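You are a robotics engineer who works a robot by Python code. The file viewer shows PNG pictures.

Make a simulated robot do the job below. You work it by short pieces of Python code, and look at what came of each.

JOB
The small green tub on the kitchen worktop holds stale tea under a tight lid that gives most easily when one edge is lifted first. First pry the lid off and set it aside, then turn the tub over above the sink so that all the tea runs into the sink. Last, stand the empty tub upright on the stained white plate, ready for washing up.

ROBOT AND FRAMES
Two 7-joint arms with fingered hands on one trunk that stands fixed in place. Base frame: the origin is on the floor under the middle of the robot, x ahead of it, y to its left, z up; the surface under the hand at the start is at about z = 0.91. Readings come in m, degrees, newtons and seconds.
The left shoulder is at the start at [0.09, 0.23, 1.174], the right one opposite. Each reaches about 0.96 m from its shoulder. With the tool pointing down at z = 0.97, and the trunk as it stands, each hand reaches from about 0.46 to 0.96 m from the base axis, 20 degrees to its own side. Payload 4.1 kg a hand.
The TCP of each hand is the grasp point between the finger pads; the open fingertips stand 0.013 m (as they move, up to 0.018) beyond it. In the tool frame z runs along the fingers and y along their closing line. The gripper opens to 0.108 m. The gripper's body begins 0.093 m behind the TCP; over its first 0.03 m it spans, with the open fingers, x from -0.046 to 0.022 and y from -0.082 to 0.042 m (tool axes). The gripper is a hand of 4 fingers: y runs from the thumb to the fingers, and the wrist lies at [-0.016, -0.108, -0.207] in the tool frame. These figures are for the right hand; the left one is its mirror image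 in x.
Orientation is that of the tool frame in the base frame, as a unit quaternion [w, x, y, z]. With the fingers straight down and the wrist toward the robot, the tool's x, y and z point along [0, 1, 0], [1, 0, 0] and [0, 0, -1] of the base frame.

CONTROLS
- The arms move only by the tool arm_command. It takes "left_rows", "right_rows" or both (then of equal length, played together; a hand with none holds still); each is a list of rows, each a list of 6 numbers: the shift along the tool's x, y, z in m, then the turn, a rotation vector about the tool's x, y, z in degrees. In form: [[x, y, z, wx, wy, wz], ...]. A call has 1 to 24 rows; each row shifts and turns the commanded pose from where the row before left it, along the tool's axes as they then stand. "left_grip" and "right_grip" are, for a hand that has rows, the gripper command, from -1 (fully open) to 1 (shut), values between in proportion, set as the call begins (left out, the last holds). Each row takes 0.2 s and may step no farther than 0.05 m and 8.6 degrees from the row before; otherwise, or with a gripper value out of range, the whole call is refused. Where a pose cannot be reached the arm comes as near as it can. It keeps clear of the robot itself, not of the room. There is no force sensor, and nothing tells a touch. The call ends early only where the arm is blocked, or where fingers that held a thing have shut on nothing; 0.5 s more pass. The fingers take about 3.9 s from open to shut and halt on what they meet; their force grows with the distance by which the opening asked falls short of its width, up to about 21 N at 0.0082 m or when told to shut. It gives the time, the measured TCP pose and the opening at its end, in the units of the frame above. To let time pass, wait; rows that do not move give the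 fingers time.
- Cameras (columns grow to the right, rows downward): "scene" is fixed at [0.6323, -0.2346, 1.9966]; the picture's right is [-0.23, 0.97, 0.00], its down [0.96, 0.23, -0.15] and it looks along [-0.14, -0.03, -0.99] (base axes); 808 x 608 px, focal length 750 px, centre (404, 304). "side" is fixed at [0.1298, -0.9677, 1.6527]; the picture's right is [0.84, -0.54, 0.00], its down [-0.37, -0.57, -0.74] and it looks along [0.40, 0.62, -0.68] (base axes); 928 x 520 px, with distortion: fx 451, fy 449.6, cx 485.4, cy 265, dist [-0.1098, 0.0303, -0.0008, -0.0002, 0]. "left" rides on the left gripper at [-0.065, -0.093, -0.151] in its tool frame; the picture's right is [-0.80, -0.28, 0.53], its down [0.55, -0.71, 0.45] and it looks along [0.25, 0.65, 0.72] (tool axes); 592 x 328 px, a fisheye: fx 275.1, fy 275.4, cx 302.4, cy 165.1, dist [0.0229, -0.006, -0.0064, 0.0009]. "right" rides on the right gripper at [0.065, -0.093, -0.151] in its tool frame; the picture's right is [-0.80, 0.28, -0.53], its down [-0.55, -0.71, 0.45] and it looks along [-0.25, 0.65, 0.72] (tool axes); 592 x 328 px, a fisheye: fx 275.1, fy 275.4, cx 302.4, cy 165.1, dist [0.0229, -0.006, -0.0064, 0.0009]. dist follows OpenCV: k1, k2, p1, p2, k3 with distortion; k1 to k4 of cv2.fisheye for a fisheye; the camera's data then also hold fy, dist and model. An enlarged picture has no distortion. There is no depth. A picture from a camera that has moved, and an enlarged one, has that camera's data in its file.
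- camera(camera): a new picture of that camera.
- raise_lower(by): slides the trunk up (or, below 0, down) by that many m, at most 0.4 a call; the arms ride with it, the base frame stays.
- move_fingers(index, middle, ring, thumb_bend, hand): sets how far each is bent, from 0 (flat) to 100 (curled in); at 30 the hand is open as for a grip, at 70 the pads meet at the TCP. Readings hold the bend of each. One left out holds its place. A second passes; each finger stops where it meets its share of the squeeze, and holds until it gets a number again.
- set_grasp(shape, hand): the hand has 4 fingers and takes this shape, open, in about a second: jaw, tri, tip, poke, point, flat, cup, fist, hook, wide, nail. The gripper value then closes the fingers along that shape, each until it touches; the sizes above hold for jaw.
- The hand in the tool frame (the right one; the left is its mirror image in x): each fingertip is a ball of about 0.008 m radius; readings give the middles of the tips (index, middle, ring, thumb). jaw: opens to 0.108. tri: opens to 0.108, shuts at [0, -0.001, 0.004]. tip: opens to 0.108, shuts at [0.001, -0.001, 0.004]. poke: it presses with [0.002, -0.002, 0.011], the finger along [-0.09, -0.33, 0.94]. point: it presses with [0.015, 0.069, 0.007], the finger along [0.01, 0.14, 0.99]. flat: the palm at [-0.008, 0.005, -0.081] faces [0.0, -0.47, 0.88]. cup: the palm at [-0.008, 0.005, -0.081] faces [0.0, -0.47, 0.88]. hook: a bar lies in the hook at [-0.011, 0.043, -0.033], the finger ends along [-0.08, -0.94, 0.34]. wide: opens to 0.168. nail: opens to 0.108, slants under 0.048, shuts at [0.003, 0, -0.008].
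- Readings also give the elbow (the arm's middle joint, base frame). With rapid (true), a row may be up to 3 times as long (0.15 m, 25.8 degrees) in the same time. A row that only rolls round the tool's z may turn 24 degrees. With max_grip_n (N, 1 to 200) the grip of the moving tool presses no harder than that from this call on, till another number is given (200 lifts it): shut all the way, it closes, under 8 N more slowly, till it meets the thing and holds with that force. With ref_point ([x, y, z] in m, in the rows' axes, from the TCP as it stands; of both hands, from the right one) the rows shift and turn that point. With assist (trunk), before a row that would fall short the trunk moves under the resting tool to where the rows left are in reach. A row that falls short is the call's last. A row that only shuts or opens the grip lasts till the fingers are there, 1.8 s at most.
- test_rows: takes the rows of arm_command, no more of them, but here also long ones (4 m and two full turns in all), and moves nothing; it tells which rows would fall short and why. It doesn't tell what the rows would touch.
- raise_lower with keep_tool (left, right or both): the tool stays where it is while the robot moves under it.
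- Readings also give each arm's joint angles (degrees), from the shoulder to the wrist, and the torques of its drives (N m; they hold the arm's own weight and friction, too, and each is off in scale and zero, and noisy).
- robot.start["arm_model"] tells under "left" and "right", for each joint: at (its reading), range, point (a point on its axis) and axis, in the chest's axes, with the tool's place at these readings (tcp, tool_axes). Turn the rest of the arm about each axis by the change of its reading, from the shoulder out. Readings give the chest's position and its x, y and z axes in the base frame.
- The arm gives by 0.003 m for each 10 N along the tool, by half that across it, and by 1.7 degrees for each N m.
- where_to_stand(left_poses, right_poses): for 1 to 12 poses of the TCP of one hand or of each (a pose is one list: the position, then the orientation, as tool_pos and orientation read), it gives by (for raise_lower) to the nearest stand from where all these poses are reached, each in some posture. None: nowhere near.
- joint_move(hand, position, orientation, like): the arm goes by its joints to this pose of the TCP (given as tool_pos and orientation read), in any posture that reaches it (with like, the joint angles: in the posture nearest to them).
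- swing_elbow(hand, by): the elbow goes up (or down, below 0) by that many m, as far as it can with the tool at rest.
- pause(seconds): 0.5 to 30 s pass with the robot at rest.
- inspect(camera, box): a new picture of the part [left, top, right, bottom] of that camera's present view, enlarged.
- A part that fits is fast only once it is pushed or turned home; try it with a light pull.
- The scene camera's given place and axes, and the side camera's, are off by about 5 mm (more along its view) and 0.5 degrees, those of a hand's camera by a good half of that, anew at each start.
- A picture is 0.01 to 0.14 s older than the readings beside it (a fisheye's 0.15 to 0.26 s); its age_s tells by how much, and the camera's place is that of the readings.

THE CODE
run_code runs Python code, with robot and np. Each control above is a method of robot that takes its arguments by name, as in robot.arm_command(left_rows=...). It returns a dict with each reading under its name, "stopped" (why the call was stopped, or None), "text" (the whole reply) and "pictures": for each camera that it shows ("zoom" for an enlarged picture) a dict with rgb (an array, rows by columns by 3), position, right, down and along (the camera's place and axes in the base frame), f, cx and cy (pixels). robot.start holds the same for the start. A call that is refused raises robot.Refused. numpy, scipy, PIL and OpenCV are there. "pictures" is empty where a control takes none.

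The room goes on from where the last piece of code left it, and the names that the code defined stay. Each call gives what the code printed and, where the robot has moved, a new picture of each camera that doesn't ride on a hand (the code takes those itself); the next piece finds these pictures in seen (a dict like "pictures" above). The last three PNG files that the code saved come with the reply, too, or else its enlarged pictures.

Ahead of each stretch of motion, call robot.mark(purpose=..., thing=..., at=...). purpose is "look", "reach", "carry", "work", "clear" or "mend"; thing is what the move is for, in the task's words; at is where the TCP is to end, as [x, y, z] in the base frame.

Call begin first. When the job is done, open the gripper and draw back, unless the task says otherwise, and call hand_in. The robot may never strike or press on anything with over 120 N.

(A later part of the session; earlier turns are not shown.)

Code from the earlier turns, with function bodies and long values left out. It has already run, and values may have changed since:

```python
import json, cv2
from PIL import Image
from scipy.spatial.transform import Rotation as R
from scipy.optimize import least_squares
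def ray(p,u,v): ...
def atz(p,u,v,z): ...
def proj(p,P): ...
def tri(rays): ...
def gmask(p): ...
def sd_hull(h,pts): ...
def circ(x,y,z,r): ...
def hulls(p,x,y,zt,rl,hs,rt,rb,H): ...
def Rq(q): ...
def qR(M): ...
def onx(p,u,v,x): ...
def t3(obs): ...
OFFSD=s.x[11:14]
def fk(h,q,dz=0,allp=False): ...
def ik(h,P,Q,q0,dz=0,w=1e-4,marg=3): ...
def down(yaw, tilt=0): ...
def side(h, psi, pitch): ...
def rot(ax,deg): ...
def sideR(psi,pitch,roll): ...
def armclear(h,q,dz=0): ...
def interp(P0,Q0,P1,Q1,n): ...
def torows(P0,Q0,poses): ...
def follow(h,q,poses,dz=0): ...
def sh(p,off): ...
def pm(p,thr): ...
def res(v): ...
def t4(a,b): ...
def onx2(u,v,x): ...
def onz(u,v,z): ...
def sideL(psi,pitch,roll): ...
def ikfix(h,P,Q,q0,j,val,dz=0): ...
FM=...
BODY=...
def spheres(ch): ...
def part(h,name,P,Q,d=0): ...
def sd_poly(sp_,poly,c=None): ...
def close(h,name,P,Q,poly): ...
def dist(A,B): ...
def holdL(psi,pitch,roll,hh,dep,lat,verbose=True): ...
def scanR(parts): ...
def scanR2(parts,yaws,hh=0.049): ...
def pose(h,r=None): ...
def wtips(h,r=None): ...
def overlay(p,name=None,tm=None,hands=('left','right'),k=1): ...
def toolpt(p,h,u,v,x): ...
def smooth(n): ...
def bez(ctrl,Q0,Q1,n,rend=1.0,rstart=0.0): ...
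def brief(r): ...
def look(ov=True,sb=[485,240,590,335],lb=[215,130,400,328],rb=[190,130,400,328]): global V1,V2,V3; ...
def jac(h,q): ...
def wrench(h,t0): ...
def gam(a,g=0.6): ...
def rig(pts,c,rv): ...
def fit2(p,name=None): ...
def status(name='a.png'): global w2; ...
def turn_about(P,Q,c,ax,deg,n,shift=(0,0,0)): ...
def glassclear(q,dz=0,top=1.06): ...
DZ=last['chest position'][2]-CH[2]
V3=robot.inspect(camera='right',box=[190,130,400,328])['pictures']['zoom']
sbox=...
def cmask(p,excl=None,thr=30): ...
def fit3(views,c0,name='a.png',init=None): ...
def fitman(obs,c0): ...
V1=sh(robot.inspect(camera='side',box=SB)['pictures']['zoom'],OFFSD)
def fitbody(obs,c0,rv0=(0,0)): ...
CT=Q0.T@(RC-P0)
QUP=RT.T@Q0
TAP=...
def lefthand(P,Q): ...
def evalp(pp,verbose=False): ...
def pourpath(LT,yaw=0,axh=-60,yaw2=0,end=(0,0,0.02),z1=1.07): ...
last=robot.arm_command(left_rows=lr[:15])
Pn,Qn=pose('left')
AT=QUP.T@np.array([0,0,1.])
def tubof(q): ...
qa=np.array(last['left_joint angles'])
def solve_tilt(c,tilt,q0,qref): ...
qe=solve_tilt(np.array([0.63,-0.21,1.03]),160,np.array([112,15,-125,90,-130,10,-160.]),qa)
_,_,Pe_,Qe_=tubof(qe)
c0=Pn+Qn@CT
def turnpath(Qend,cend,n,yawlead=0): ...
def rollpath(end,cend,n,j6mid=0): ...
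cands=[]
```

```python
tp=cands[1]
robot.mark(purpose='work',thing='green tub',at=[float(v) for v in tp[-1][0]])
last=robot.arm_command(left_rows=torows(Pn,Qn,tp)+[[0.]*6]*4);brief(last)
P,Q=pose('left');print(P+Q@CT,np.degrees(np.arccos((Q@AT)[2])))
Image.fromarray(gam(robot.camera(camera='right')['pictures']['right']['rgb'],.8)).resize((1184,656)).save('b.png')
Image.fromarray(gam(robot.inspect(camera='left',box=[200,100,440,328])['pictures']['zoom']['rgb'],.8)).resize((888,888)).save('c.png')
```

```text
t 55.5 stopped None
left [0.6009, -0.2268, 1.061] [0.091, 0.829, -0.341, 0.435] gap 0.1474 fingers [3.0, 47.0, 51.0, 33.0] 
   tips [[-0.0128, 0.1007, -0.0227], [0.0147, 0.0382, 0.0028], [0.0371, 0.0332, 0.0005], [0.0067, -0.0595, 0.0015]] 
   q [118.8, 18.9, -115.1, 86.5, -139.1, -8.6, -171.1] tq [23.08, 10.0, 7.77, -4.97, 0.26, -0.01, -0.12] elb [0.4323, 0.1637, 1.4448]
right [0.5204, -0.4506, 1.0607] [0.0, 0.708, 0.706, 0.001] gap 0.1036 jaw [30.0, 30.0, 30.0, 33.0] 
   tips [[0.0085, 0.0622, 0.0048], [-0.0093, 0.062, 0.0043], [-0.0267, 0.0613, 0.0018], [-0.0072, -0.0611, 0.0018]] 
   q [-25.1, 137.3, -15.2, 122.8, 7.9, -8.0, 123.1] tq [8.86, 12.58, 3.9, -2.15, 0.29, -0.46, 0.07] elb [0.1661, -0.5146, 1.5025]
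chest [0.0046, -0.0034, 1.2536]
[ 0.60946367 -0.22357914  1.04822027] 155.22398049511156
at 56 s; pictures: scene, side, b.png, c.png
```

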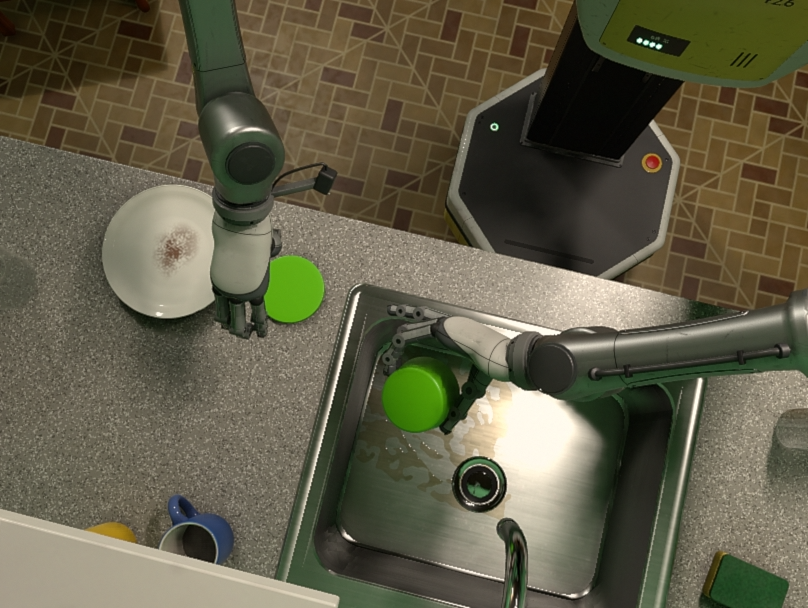

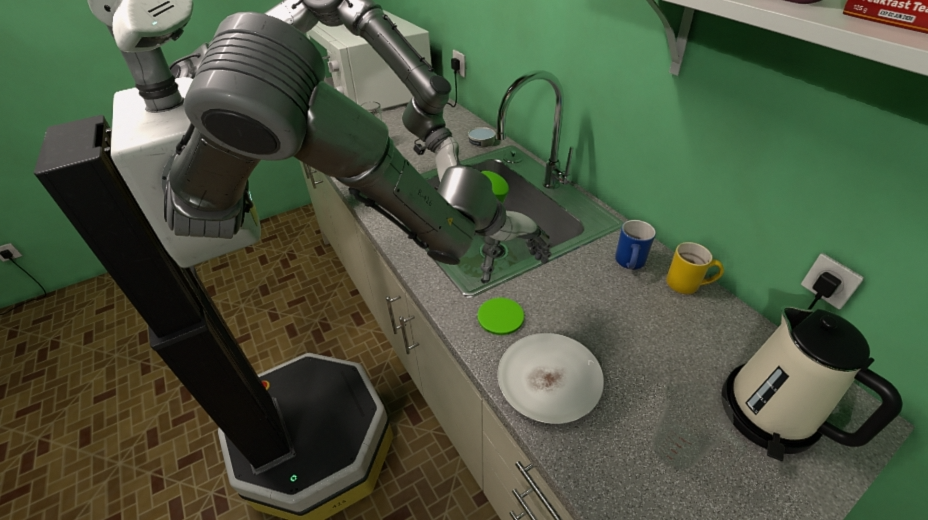

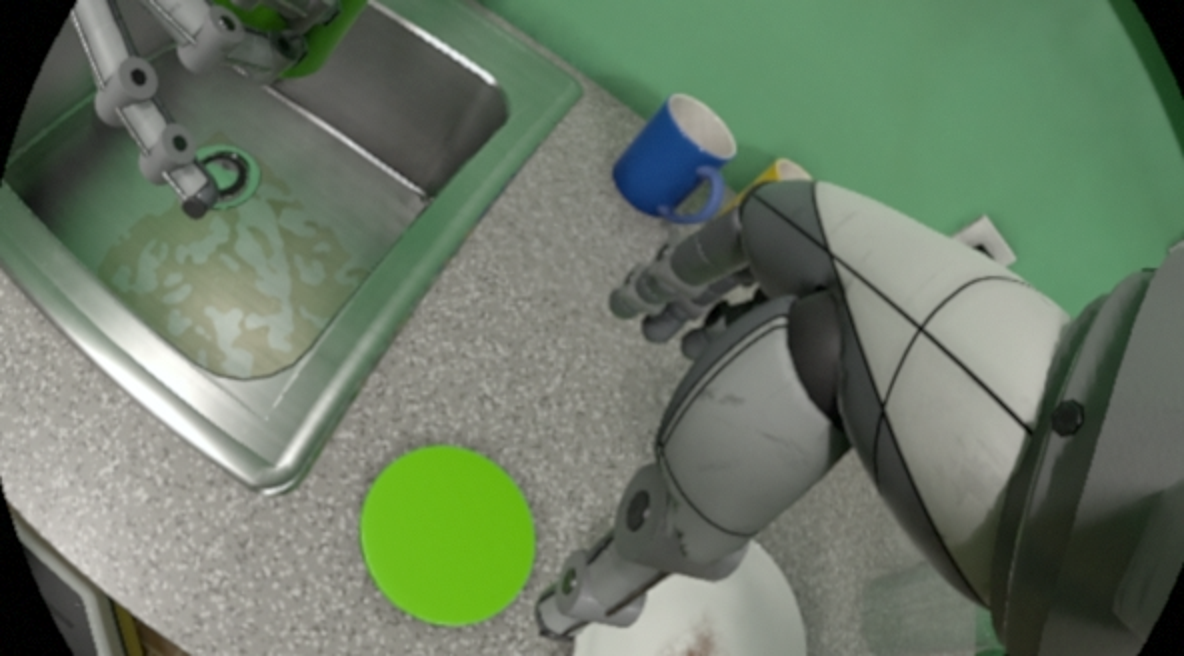

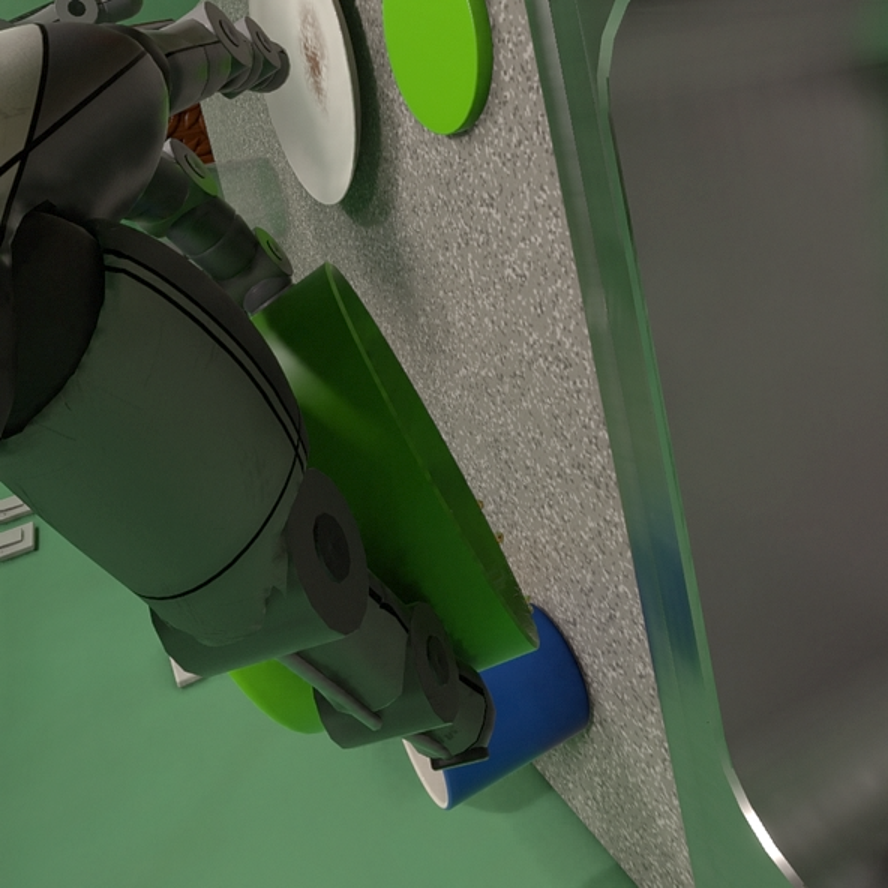

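```python
Pn,Qn=pose('left');qa=np.array(last['left_joint angles']);P1,Q1=pose('right')
HC=np.array([0.56,-0.325,1.085]);QH=rot([0,0,1],-5)@QUP;PH=HC-QH@CT
qh,e=ikfix('left',PH,QH,np.array([85,15,-105,70,-85,-40,-85.]),2,-102,DZ);print(qh.round(),e,armclear('left',qh,DZ))
def rollpath2(qend,cend,n):
    q=qa.copy();ca=tubof(qa)[0];o=[];qs=[]
    P00,Q00=fk('left',qa,DZ);dq=R.from_matrix(Qn@Q00.T).as_rotvec()
    ts=np.r_[0.6,np.ones(n-2),0.6].cumsum();ts/=ts[-1]
    for t in ts:
        idx=[2,4,5,6];q[idx]=qa[idx]+(qend[idx]-qa[idx])*t
        u=t**2*(3-2*t);c=ca+(np.array(cend)-ca)*u**1.5
        def f(x):
            q[[0,1,3]]=x;return (tubof(q)[0]-c)*100
        q[[0,1,3]]=least_squares(f,q[[0,1,3]].copy()).x
        P,Q=fk('left',q,DZ);o.append((P+(Pn-P00)*(1-t),R.from_rotvec(dq*(1-t)).as_matrix()@Q));qs.append(q.copy())
    return o,qs
n=22
lp,qs=rollpath2(qh,HC,n);lr=torows(Pn,Qn,lp);print(np.round([np.linalg.norm(x[3:]) for x in lr],1))
YH=4;QRH=down(YH);PRH=HC+QRH[:,0]*0.008+QRH[:,1]*0.001+[0,0,-0.005]
rp=bez([P1,np.array([0.52,-0.47,1.15]),np.array([0.53,-0.46,1.19]),PRH+[0,-0.06,0.075],PRH+[0,0,0.045]],Q1,QRH,n)
rr_=torows(P1,Q1,rp)
def righthand(P,Q): return np.vstack([part('right',k,P,Q) for k in list(FM)+list(BODY) if k!='flatindex'])
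for i in range(n):
    A=lefthand(*lp[i]);tb=np.array([[*(lp[i][0]+lp[i][1]@(CT-0.02*AT)),0.052]])
    print(i,round(tubof(qs[i])[1]),tubof(qs[i])[0].round(3),'hands',round(dist(A,righthand(*rp[i])),3),'tub',round(dist(tb,righthand(*rp[i])),3),'tap',round(dist(A,TAP),3),glassclear(qs[i],DZ),glassclear(ikfix('left',*lp[i],qs[i],2,qs[i][2]+1.3*i,DZ)[0],DZ))
print(robot.test_rows(left_rows=lr,right_rows=rr_)['text'][:300])
PLATE=np.array([0.4925,-0.630])
for y in(-15,0,15):
    Qp=down(y);Pp=np.r_[PLATE,0.958]+Qp[:,0]*0.008
    path=rp[3::6]+[(PRH,QRH)]+bez([PRH,PRH+[-0.01,-0.1,0.02],Pp+[0,0,0.15],Pp],QRH,Qp,14,0.8)
    print(y,robot.test_rows(right_rows=torows(P1,Q1,path))['text'][:200])
```

```text
[  79.   10. -102.   63.  -86.  -44.  -89.] 1.9359531333819306e-13 {'elbow': array([0.458, 0.182, 1.169]), 'j56': array([ 0.582, -0.076,  1.   ]), 'wrist': array([ 0.521, -0.099,  1.004])}
code58:4: RuntimeWarning: invalid value encountered in arccos
  P,Q=fk('left',q,DZ);return P+Q@CT,np.degrees(np.arccos((Q@AT)[2])),P,Q
[4.9 8.2 8.2 8.2 8.2 8.1 8.1 8.  8.  8.  7.9 8.  8.  8.  8.1 8.1 8.2 8.3
 8.4 8.5 8.6 5.2]
0 154 [ 0.605 -0.22   1.05 ] hands 0.152 tub 0.157 tap 0.11 0.33 0.33
1 150 [ 0.605 -0.221  1.05 ] hands 0.146 tub 0.161 tap 0.11 0.32 0.317
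2 144 [ 0.604 -0.221  1.05 ] hands 0.141 tub 0.165 tap 0.112 0.309 0.303
3 138 [ 0.604 -0.223  1.05 ] hands 0.136 tub 0.168 tap 0.115 0.298 0.288
4 131 [ 0.603 -0.225  1.051] hands 0.132 tub 0.17 tap 0.109 0.287 0.274
5 124 [ 0.602 -0.228  1.052] hands 0.127 tub 0.171 tap 0.104 0.275 0.258
6 117 [ 0.6   -0.232  1.054] hands 0.122 tub 0.169 tap 0.1 0.263 0.243
7 110 [ 0.598 -0.237  1.055] hands 0.117 tub 0.165 tap 0.096 0.25 0.226
8 102 [ 0.595 -0.243  1.057] hands 0.11 tub 0.158 tap 0.092 0.238 0.21
9 94 [ 0.592 -0.25   1.06 ] hands 0.103 tub 0.148 tap 0.089 0.225 0.193
10 87 [ 0.589 -0.257  1.062] hands 0.094 tub 0.135 tap 0.087 0.213 0.176
11 79 [ 0.585 -0.265  1.065] hands 0.084 tub 0.12 tap 0.088 0.199 0.158
12 71 [ 0.582 -0.274  1.068] hands 0.073 tub 0.103 tap 0.089 0.187 0.141
13 63 [ 0.578 -0.282  1.071] hands 0.062 tub 0.086 tap 0.093 0.173 0.123
14 55 [ 0.575 -0.291  1.074] hands 0.052 tub 0.069 tap 0.097 0.161 0.105
15 47 [ 0.571 -0.299  1.076] hands 0.043 tub 0.053 tap 0.103 0.147 0.088
16 39 [ 0.568 -0.307  1.079] hands 0.036 tub 0.04 tap 0.111 0.133 0.071
17 31 [ 0.565 -0.313  1.081] hands 0.032 tub 0.03 tap 0.121 0.122 0.057
18 22 [ 0.563 -0.319  1.083] hands 0.03 tub 0.025 tap 0.133 0.11 0.046
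19 14 [ 0.561 -0.322  1.084] hands 0.029 tub 0.024 tap 0.146 0.099 0.039
20 5 [ 0.56  -0.325  1.085] hands 0.032 tub 0.025 tap 0.157 0.09 0.039
Traceback (most recent call last):
  File "code62", line 25, in <module>
    print(i,round(tubof(qs[i])[1]),tubof(qs[i])[0].round(3),'hands',round(dist(A,righthand(*rp[i])),3),'tub',round(dist(tb,righthand(*rp[i])),3),'tap',round(dist(A,TAP),3),glassclear(qs[i],DZ),glassclear(ikfix('left',*lp[i],qs[i],2,qs[i][2]+1.3*i,DZ)[0],DZ))
            ~~~~~^^^^^^^^^^^^^^^^^
ValueError: cannot convert float NaN to integer
at 56 s; pictures: none, as the robot has not moved
```

```python
def tubof(q):
    P,Q=fk('left',q,DZ);return P+Q@CT,np.degrees(np.arccos(np.clip((Q@AT)[2],-1,1))),P,Q
n=23
lp,qs=rollpath2(qh,HC,n);lr=torows(Pn,Qn,lp);print(max(np.linalg.norm(x[3:]) for x in lr))
rp=bez([P1,np.array([0.52,-0.47,1.15]),np.array([0.53,-0.46,1.19]),PRH+[0,-0.06,0.08],PRH+[0,0,0.05]],Q1,QRH,n)
rr_=torows(P1,Q1,rp)
print(robot.test_rows(left_rows=lr,right_rows=rr_)['text'][:300])
PLATE=np.array([0.4925,-0.630])
for y in(-15,0,15):
    Qp=down(y);Pp=np.r_[PLATE,0.958]+Qp[:,0]*0.008
    path=rp[4::6]+[(PRH,QRH)]+bez([PRH,PRH+[-0.01,-0.1,0.02],Pp+[0,0,0.15],Pp],QRH,Qp,14,0.8)
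    print(y,robot.test_rows(right_rows=torows(P1,Q1,path))['text'][:200])
```

```text
8.172841942507887
every row is in reach
left fingertips at the last pose, as now bent (base frame): [[0.671, -0.319, 1.089], [0.604, -0.334, 1.064], [0.601, -0.335, 1.041], [0.511, -0.306, 1.063]]
right fingertips at the last pose, as now bent (base frame): [[0.621, -0.301, 1.126], [0.622, -0.319, 1.126], [0.623, -0.
-15 every row is in reach
right fingertips at the last pose, as now bent (base frame): [[0.557, -0.628, 0.953], [0.552, -0.645, 0.953], [0.548, -0.662, 0.956], [0.434, -0.612, 0.955]]
0 every row is in reach
right fingertips at the last pose, as now bent (base frame): [[0.554, -0.611, 0.953], [0.554, -0.629, 0.953], [0.555, -0.647, 0.956], [0.431, -0.627, 0.955]]
15 every row is in reach
right fingertips at the last pose, as now bent (base frame): [[0.548, -0.596, 0.953], [0.552, -0.613, 0.953], [0.557, -0.63, 0.956], [0.433, -0.643, 0.955]]
at 56 s; pictures: scene, side
```

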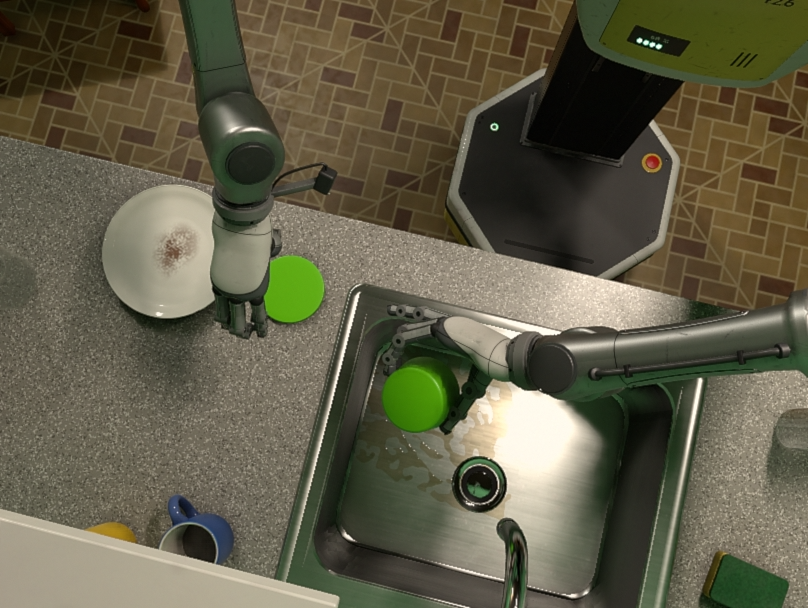

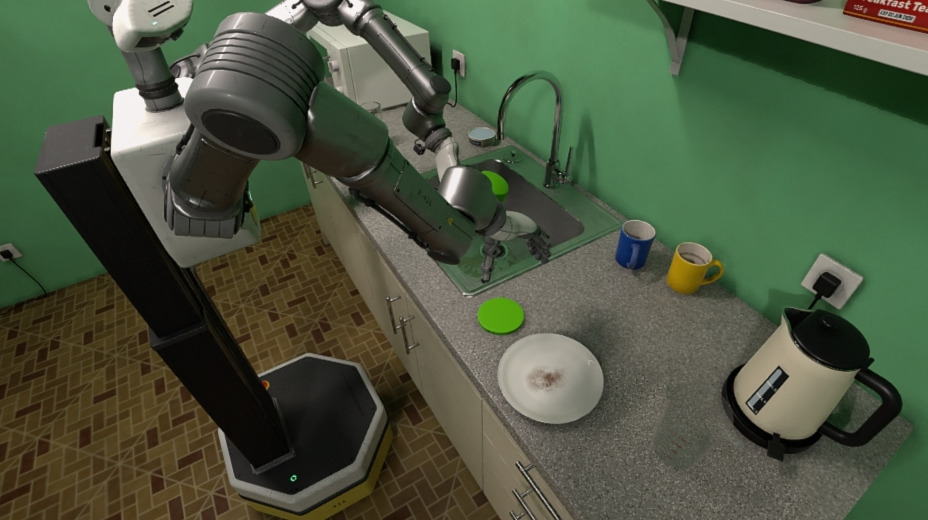

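```python
robot.mark(purpose='carry',thing='green tub',at=[float(v) for v in lp[-1][0]])
last=robot.arm_command(left_rows=lr,right_rows=rr_);brief(last)
P,Q=pose('left');c=P+Q@CT;print(c,Q@AT,armclear('left',last['left_joint angles'],DZ),glassclear(last['left_joint angles'],DZ))
def look2(c,Rt=np.eye(3),w=45,ov=True):
    global V1,V2,V3
    V1=sh(robot.inspect(camera='side',box=sbox(c-[0,0,0.005],w))['pictures']['zoom'],OFFSD)
    V2=robot.inspect(camera='left',box=[200,100,440,328])['pictures']['zoom']
    V3=robot.inspect(camera='right',box=[170,130,390,328])['pictures']['zoom']
    for p,nm,k in((V1,'a',1),(V2,'b',1.5),(V3,'c',1.5)):
        im=gam(overlay(p,None,tm=False,k=k,hands=('left','right') if ov else ()),.8).copy()
        if ov:
            for u,v in proj(p,c+np.vstack([circ(0,0,0,0.046),circ(0,0,-0.049,0.0387)])@Rt.T)[::2]: cv2.circle(im,(int(u*k),int(v*k)),1,(255,0,0),-1)
        Image.fromarray(im).save(nm+'.png')
look2(c,Q@QUP.T)
```

```text
t 62.4 stopped None
left [0.5678, -0.3184, 1.0742] [-0.495, -0.512, -0.355, 0.606] gap 0.1474 fingers [3.0, 47.0, 51.0, 33.0] 
   tips [[-0.0128, 0.1007, -0.0227], [0.0147, 0.0382, 0.0028], [0.0371, 0.0332, 0.0005], [0.0067, -0.0595, 0.0015]] 
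   q [73.3, 11.0, -93.5, 65.1, -93.6, -38.1, -90.7] tq [23.36, 3.52, 10.89, 1.56, 0.82, -0.89, -0.34] elb [0.452, 0.1992, 1.1424]
right [0.5607, -0.3141, 1.1286] [0.0, 0.68, 0.733, 0.001] gap 0.1036 jaw [30.0, 30.0, 30.0, 33.0] 
   tips [[0.0085, 0.0622, 0.0048], [-0.0093, 0.062, 0.0043], [-0.0267, 0.0613, 0.0018], [-0.0072, -0.0611, 0.0018]] 
   q [-39.8, 133.4, 32.3, 131.5, 64.0, -37.1, 79.0] tq [10.13, 5.49, 5.87, -2.75, -0.71, 0.2, 0.02] elb [0.1956, -0.5246, 1.4784]
chest [0.0049, -0.0017, 1.2549]
[ 0.55862747 -0.32606845  1.08440251] [ 3.31205050e-04 -2.28742775e-03  9.99997329e-01] {'elbow': array([0.452, 0.199, 1.141]), 'j56': array([ 0.577, -0.073,  0.999]), 'wrist': array([ 0.516, -0.097,  1.004])} 0.058
at 62 s; pictures: scene, side, a.png, b.png, c.png
```

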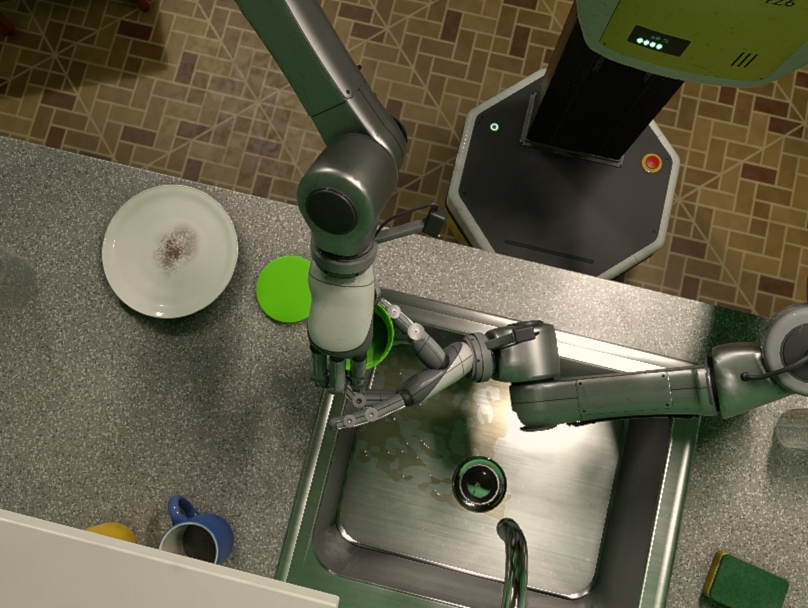

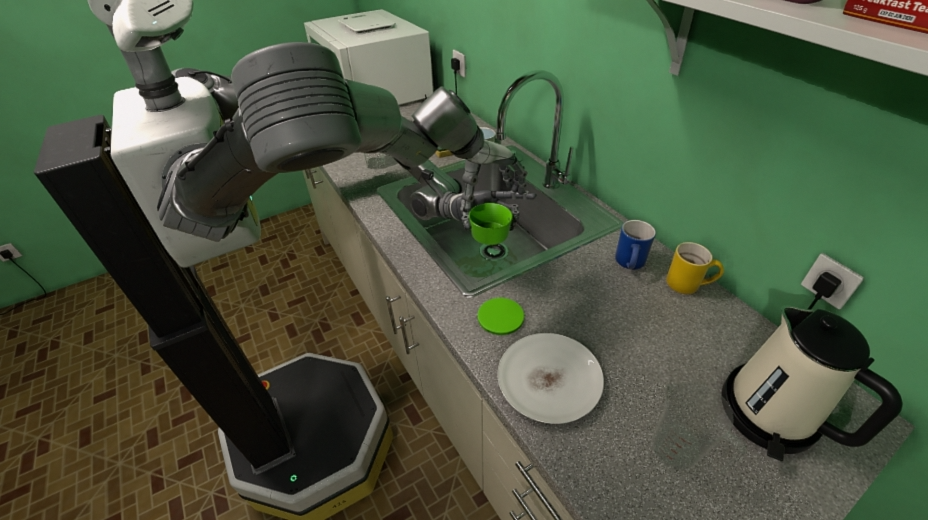

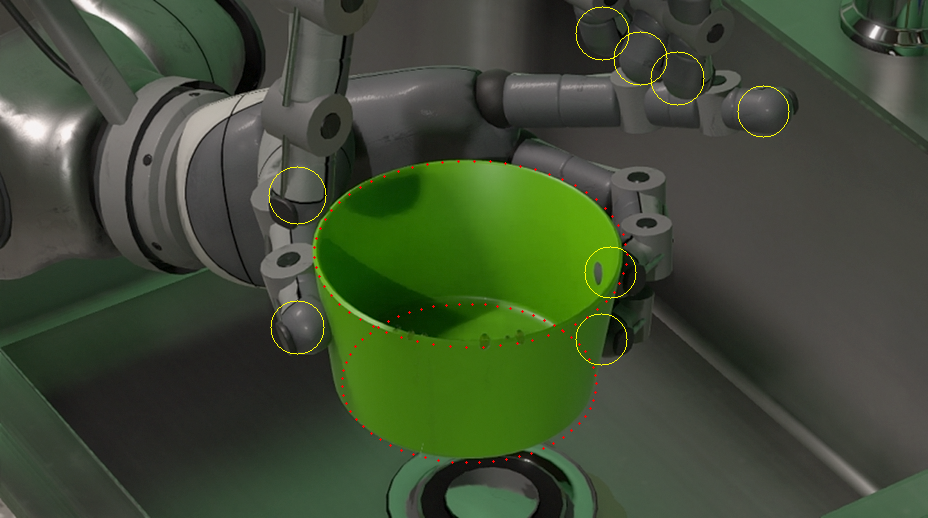

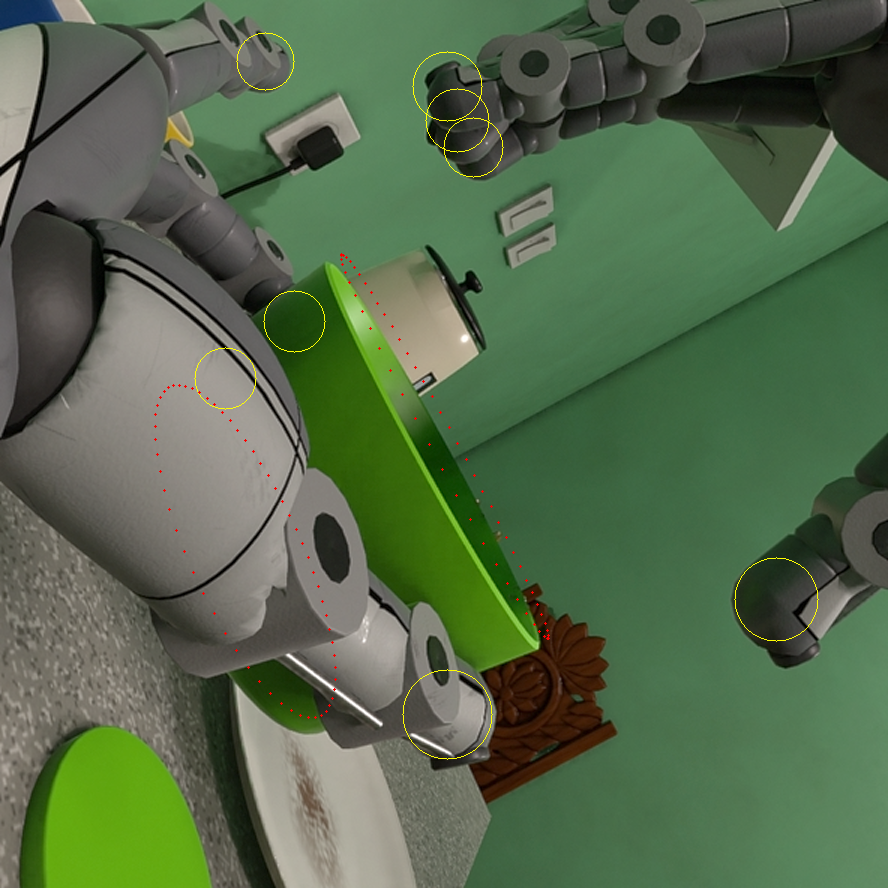

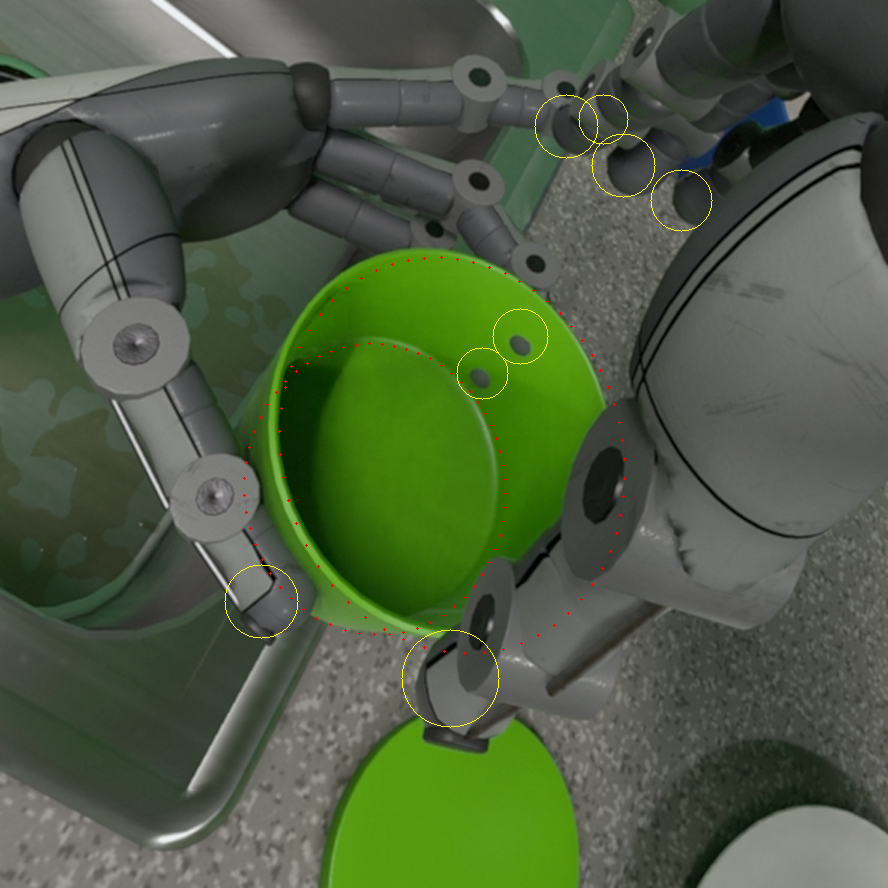

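```python
c=np.array([0.5582,-0.325,1.0836])
for n_,a,b,d in[('mid DIP',(646,223),(535,264),(274,257)),('mid PIP',(638,177),(479,181),(196,163)),('th IP',(288,260),(214,496),(437,658))]:
    x,e=tri([ray(V1,*a),ray(V3,b[0]/1.5,b[1]/1.5),ray(V2,d[0]/1.5,d[1]/1.5)]);v=x-c
    print(n_,'r',np.hypot(*v[:2]).round(4),'ang',np.degrees(np.arctan2(v[1],v[0])).round(),'z',v[2].round(4),np.round(e,4))
for v in wtips('left')-c: print('r',np.hypot(*v[:2]).round(4),'ang',np.degrees(np.arctan2(v[1],v[0])).round(),'z',v[2].round(4))
```

```text
mid DIP r 0.0637 ang -2.0 z -0.0146 [0.0012 0.0018 0.003 ]
mid PIP r 0.0841 ang 17.0 z -0.0188 [0.0005 0.0011 0.0014]
th IP r 0.0559 ang 133.0 z -0.0132 [0.0005 0.001  0.0015]
r 0.1126 ang 2.0 z 0.0057
r 0.0468 ang -12.0 z -0.0201
r 0.0434 ang -15.0 z -0.0428
r 0.0516 ang 158.0 z -0.0201
at 62 s; pictures: none, as the robot has not moved
```

```python
QRH=down(4)@rot([1,0,0],-3);PRH=c+QRH[:,0]*0.008+[0,0,-0.005]
P1,Q1=pose('right')
robot.mark(purpose='reach',thing='green tub',at=[float(v) for v in PRH])
last=robot.arm_command(right_rows=torows(P1,Q1,bez([P1,PRH+[0,0,0.02],PRH],Q1,QRH,4,0.7)),right_grip=-1)
print(last['stopped'],pose('right')[0]-PRH,wtips('right')-c)
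if np.abs(pose('right')[0]-PRH).max()<0.0035 and not last['stopped']:
    last=robot.arm_command(right_rows=[[0.]*6],right_grip=1,max_grip_n=11)
brief(last);print(wtips('right')-c);look2(c,ov=False)
```

```text
None [-0.00044195 -0.00028051  0.0024    ] [[ 0.06058997  0.02068141 -0.0041129 ]
 [ 0.06164905  0.0029104  -0.00366593]
 [ 0.06207703 -0.01450986 -0.00124698]
 [-0.06124418 -0.00386525 -0.00761729]]
t 65.4 stopped None
left [0.5681, -0.3182, 1.0743] [-0.495, -0.512, -0.355, 0.606] gap 0.1475 fingers [3.0, 48.0, 51.0, 33.0] 
   tips [[-0.0128, 0.1007, -0.0227], [0.0147, 0.0382, 0.0028], [0.0371, 0.0332, 0.0005], [0.0067, -0.0595, 0.0015]] 
   q [73.4, 11.0, -93.6, 65.1, -93.7, -38.1, -90.7] tq [24.22, 2.7, 9.96, 1.56, 0.59, -0.85, -0.31] elb [0.452, 0.1992, 1.1424]
right [0.557, -0.3172, 1.0809] [0.016, 0.682, 0.731, 0.021] gap 0.0855 jaw [38.0, 38.0, 41.0, 39.0] 
   tips [[0.0094, 0.0512, 0.0051], [-0.0102, 0.0505, 0.0039], [-0.0269, 0.0473, 0.0013], [-0.0062, -0.0484, 0.0039]] 
   q [-51.8, 131.9, 33.8, 132.1, 42.0, -36.0, 93.1] tq [11.06, 4.06, 6.82, -1.73, -0.85, -0.15, 0.03] elb [0.2059, -0.5363, 1.4494]
chest [0.0049, -0.0016, 1.2549]
[[ 0.0494199   0.02075729 -0.00505469]
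 [ 0.05002053  0.00114585 -0.00399604]
 [ 0.04785646 -0.01575765 -0.00165541]
 [-0.04878432 -0.00169185 -0.00916892]]
at 65 s; pictures: scene, side, a.png, b.png, c.png
```

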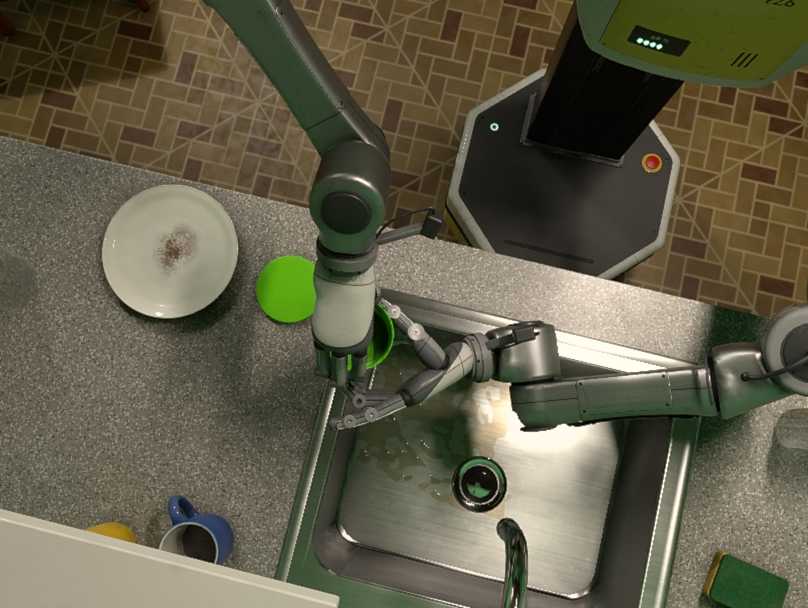

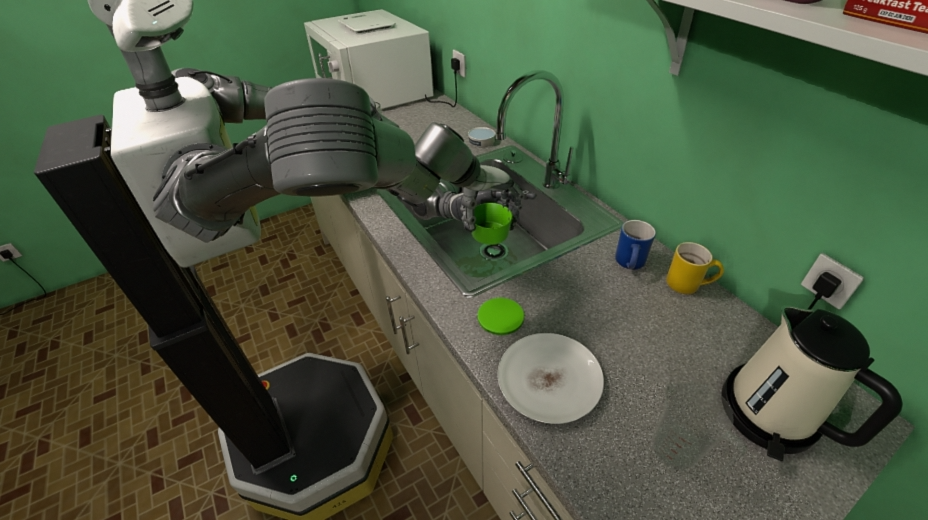

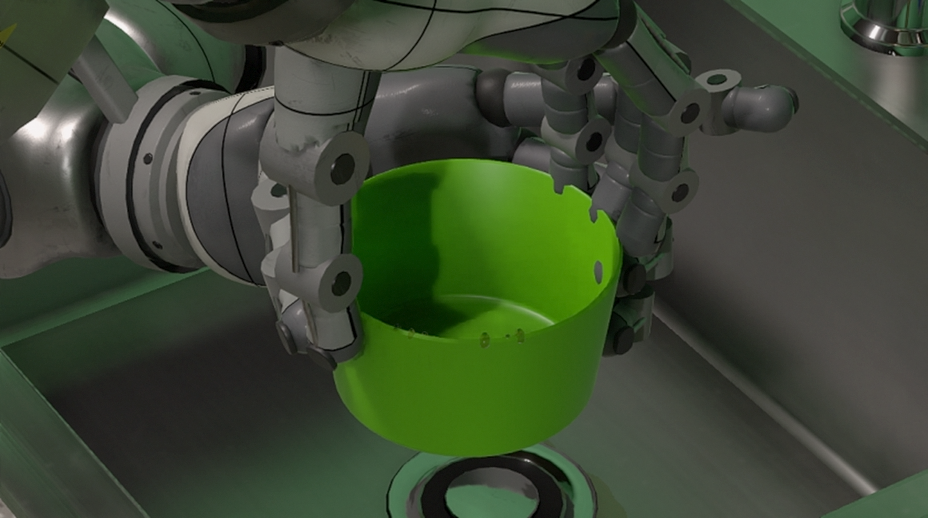

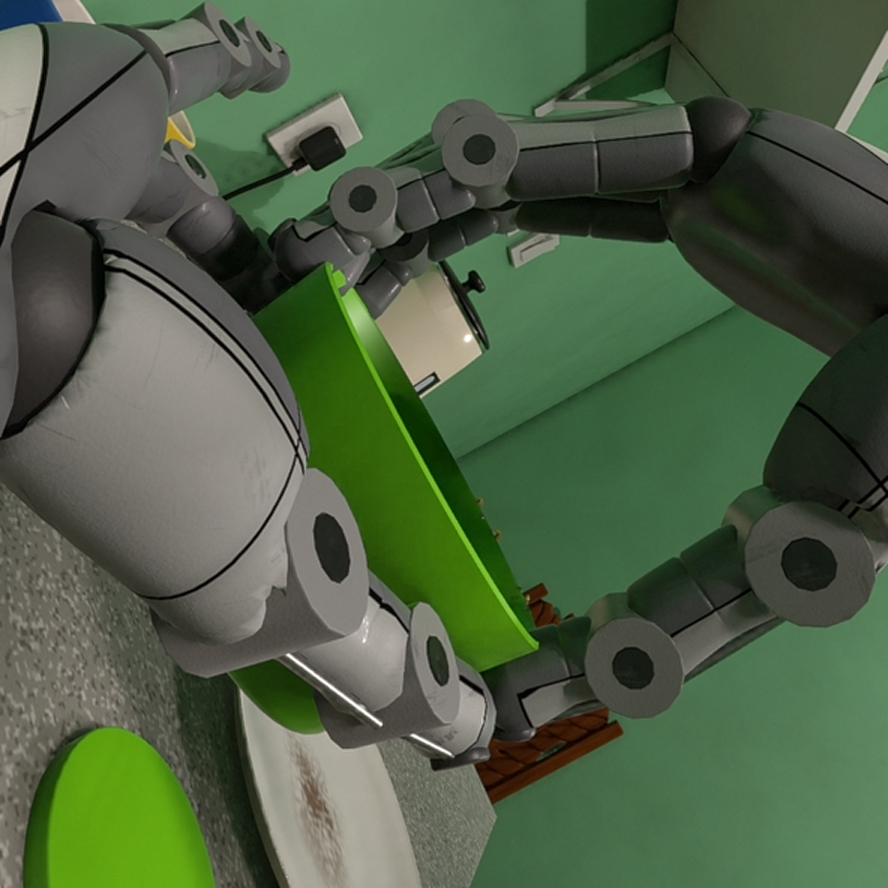

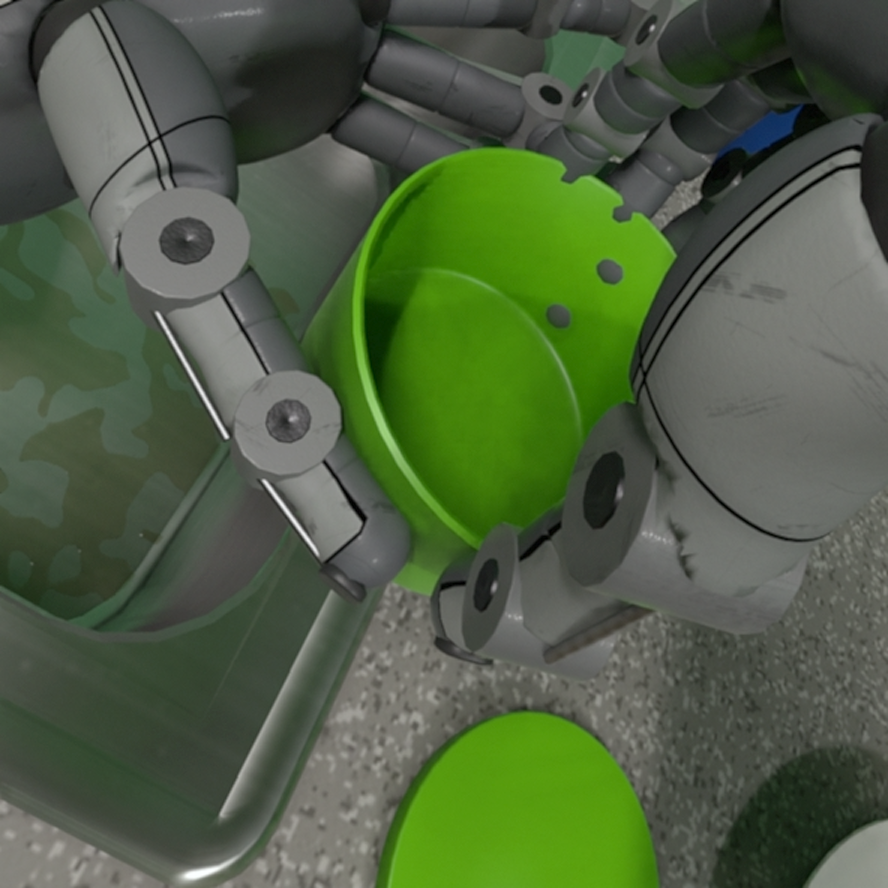

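```python
robot.mark(purpose='clear',thing='green tub',at=last['left_tool_pos'])
last=robot.move_fingers(hand='left',middle=32,ring=36,thumb_bend=27);brief(last)
look2(c,ov=True);print(wtips('left')-c,wtips('right')-c)
```

```text
t 66.7 stopped None
left [0.5678, -0.3182, 1.0742] [-0.495, -0.512, -0.355, 0.606] gap 0.1523 fingers [3.0, 32.0, 36.0, 23.0] 
   tips [[-0.0128, 0.1007, -0.0227], [0.0102, 0.0587, 0.0037], [0.0276, 0.0543, -0.0001], [0.0083, -0.0634, 0.0013]] 
   q [73.4, 11.0, -93.6, 65.1, -93.6, -38.1, -90.8] tq [23.83, 3.39, 10.54, 1.27, 0.73, -0.97, -0.32] elb [0.452, 0.1992, 1.1424]
right [0.5571, -0.3173, 1.081] [0.017, 0.682, 0.731, 0.02] gap 0.0846 jaw [38.0, 38.0, 41.0, 40.0] 
   tips [[0.0094, 0.0512, 0.0051], [-0.0094, 0.0506, 0.0037], [-0.0269, 0.0473, 0.0013], [-0.0051, -0.0492, 0.0018]] 
   q [-51.8, 131.9, 33.8, 132.0, 42.0, -36.1, 93.2] tq [9.97, 3.65, 6.02, -1.44, -0.67, 0.03, 0.0] elb [0.209, -0.5348, 1.4496]
chest [0.0049, -0.0016, 1.2549]
[[ 0.11250658  0.00508616  0.00566379]
 [ 0.06527737 -0.01423383 -0.01398563]
 [ 0.06230399 -0.01365    -0.03207923]
 [-0.05169139  0.01999188 -0.02202851]] [[ 0.04952109  0.02064685 -0.00498633]
 [ 0.05015389  0.00184221 -0.00366531]
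 [ 0.04795461 -0.01585823 -0.00148404]
 [-0.04966711 -0.00077723 -0.0069889 ]]
at 67 s; pictures: scene, side, a.png, b.png, c.png
```

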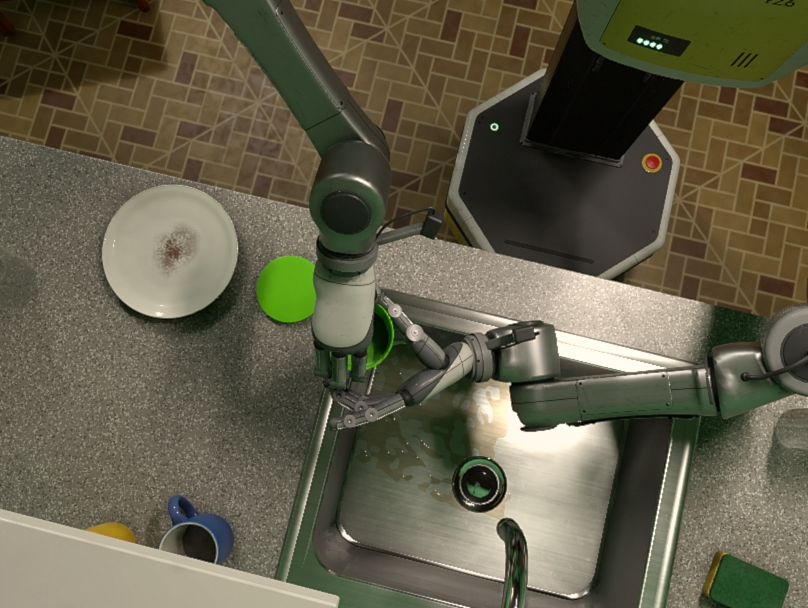

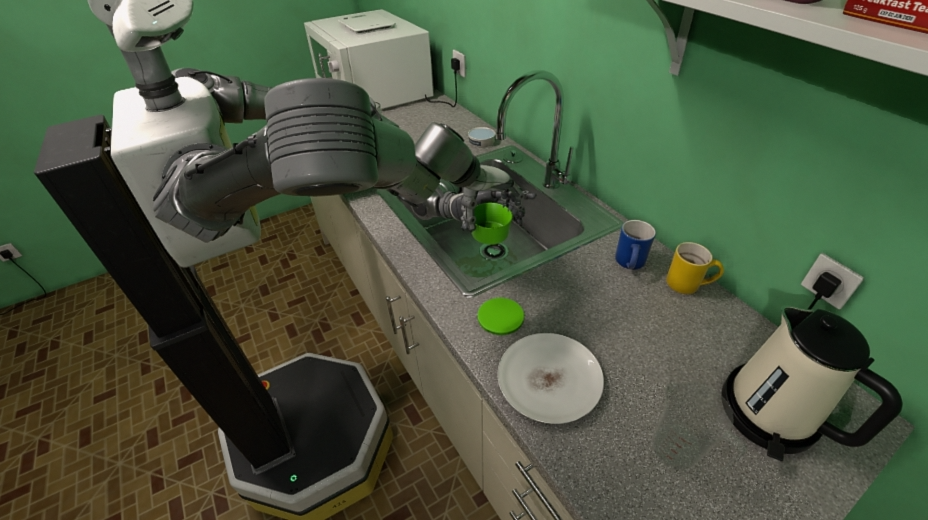

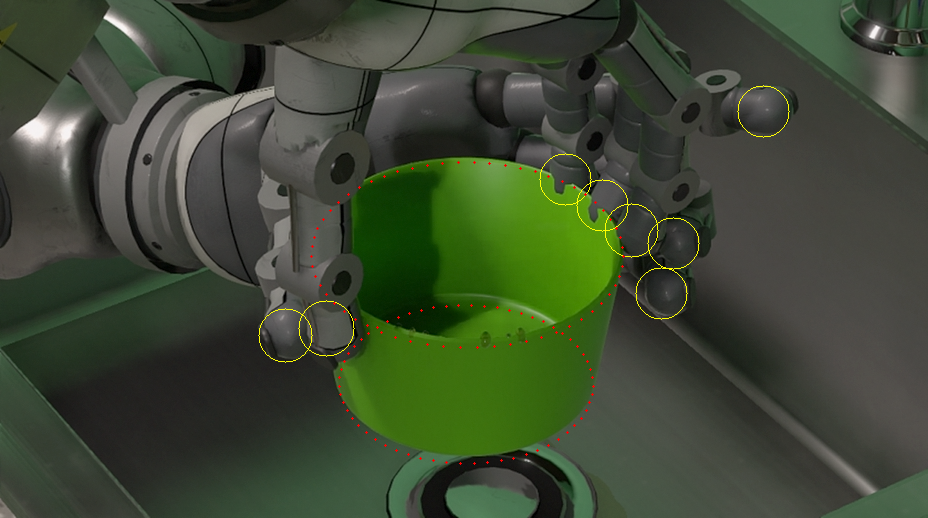

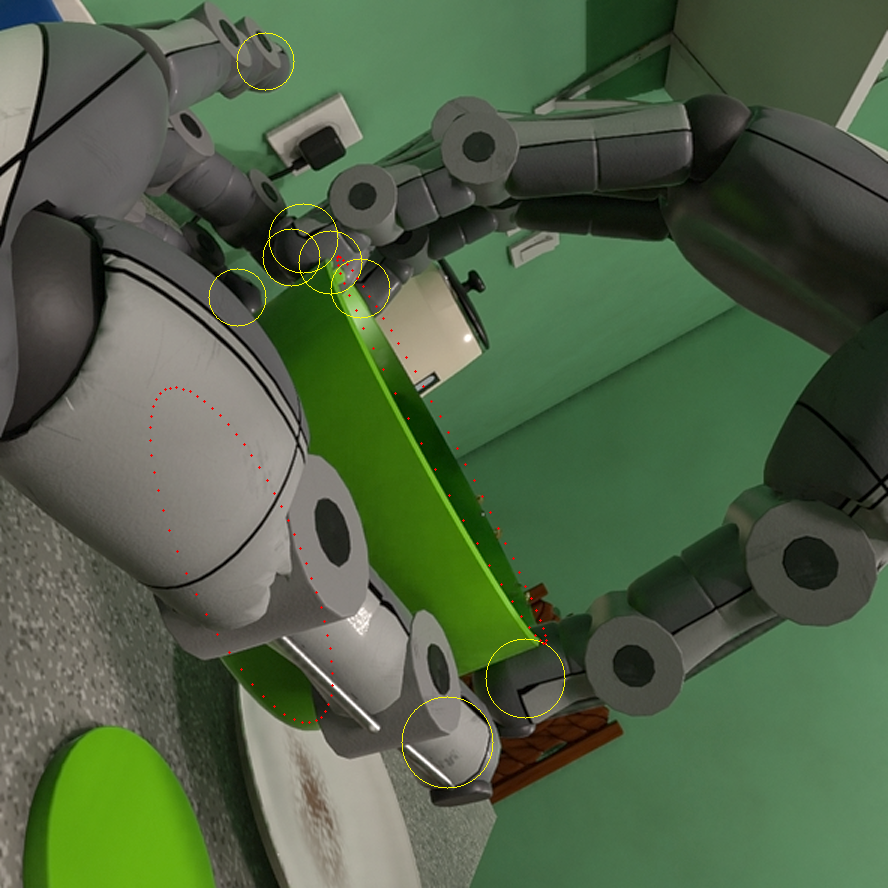

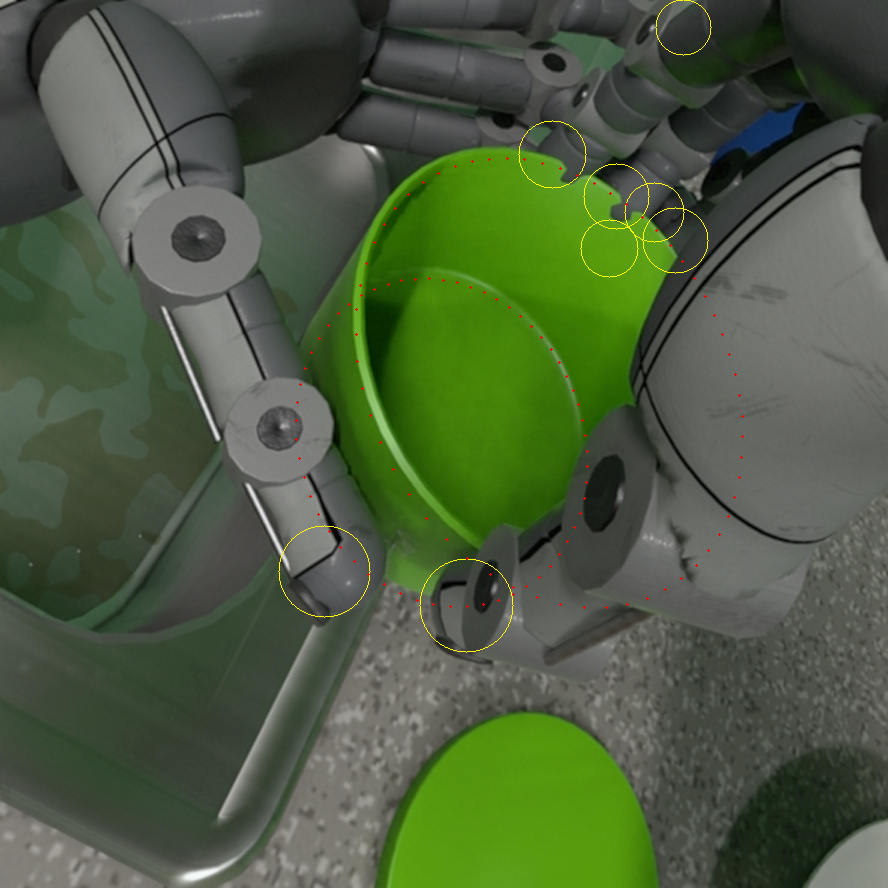

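```python
P1,Q1=pose('right');CR=Q1.T@(c+[0,0.0005,0.0003]-P1)
Qp=rot([0,0,1],-10)@Q1;Pp=np.r_[PLATE,0.9155+0.0495]-Qp@CR;print(Pp)
rp=bez([P1,P1+[-0.018,-0.065,0.02],P1+[-0.05,-0.2,0.0],Pp+[0,0,0.09],Pp+[0,0,0.025],Pp],Q1,Qp,15,0.8,0.2)
rr_=torows(P1,Q1,rp);print(np.round([np.linalg.norm(x[:3]) for x in rr_],3));print([(p[0]-Pp).round(3) for p in rp[-6:]])
t=robot.test_rows(right_rows=rr_)['text'];print(t[:100])
if 'every row' in t:
    robot.mark(purpose='carry',thing='green tub',at=[float(v) for v in Pp])
    last=robot.arm_command(right_rows=rr_);brief(last)
    P1,Q1=pose('right');c2=P1+Q1@CR;print(c2);look2(c2,w=65,ov=False)
    u,v=proj(robot.camera(camera='left')['pictures']['left'],c2-[0,0,0.03])[0]
    VL=robot.inspect(camera='left',box=[int(u-45),int(v-45),int(u+45),min(328,int(v+45))])['pictures']['zoom'];Image.fromarray(gam(VL['rgb'],.8)).resize((888,888)).save('b.png')
```

```text
[ 0.49266698 -0.62271837  0.9621    ]
[0.015 0.022 0.028 0.034 0.039 0.04  0.039 0.035 0.03  0.025 0.02  0.016
 0.012 0.009 0.006]
[array([0.003, 0.021, 0.056]), array([0.001, 0.009, 0.04 ]), array([0.   , 0.003, 0.026]), array([0.   , 0.001, 0.014]), array([0.   , 0.   , 0.006]), array([0., 0., 0.])]
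every row is in reach
right fingertips at the last pose, as now bent (base frame): [[0.544, -0.62, 0
t 70.2 stopped None
left [0.5674, -0.3179, 1.0745] [-0.495, -0.512, -0.355, 0.606] gap 0.1521 fingers [3.0, 32.0, 36.0, 22.0] 
   tips [[-0.0128, 0.1007, -0.0227], [0.0102, 0.0587, 0.0037], [0.0276, 0.0543, -0.0001], [0.0083, -0.0634, 0.0013]] 
   q [74.0, 11.0, -94.7, 65.1, -92.5, -38.9, -90.7] tq [24.2, 3.05, 10.08, 0.9, 0.66, -0.98, -0.3] elb [0.4546, 0.1969, 1.1462]
right [0.4938, -0.6237, 0.9628] [0.023, 0.742, 0.67, 0.017] gap 0.0846 jaw [38.0, 38.0, 41.0, 40.0] 
   tips [[0.009, 0.0502, 0.0049], [-0.0094, 0.0506, 0.0037], [-0.0269, 0.0473, 0.0013], [-0.0051, -0.0492, 0.0018]] 
   q [-30.6, 100.4, -2.2, 111.2, 52.1, -22.1, 51.0] tq [5.42, 17.31, 5.87, 0.62, -0.31, 0.85, 0.04] elb [0.0625, -0.6182, 1.3184]
chest [0.0038, -0.0033, 1.2543]
[ 0.49364487 -0.6309574   0.96576075]
at 70 s; pictures: scene, side, a.png, c.png, b.png
```

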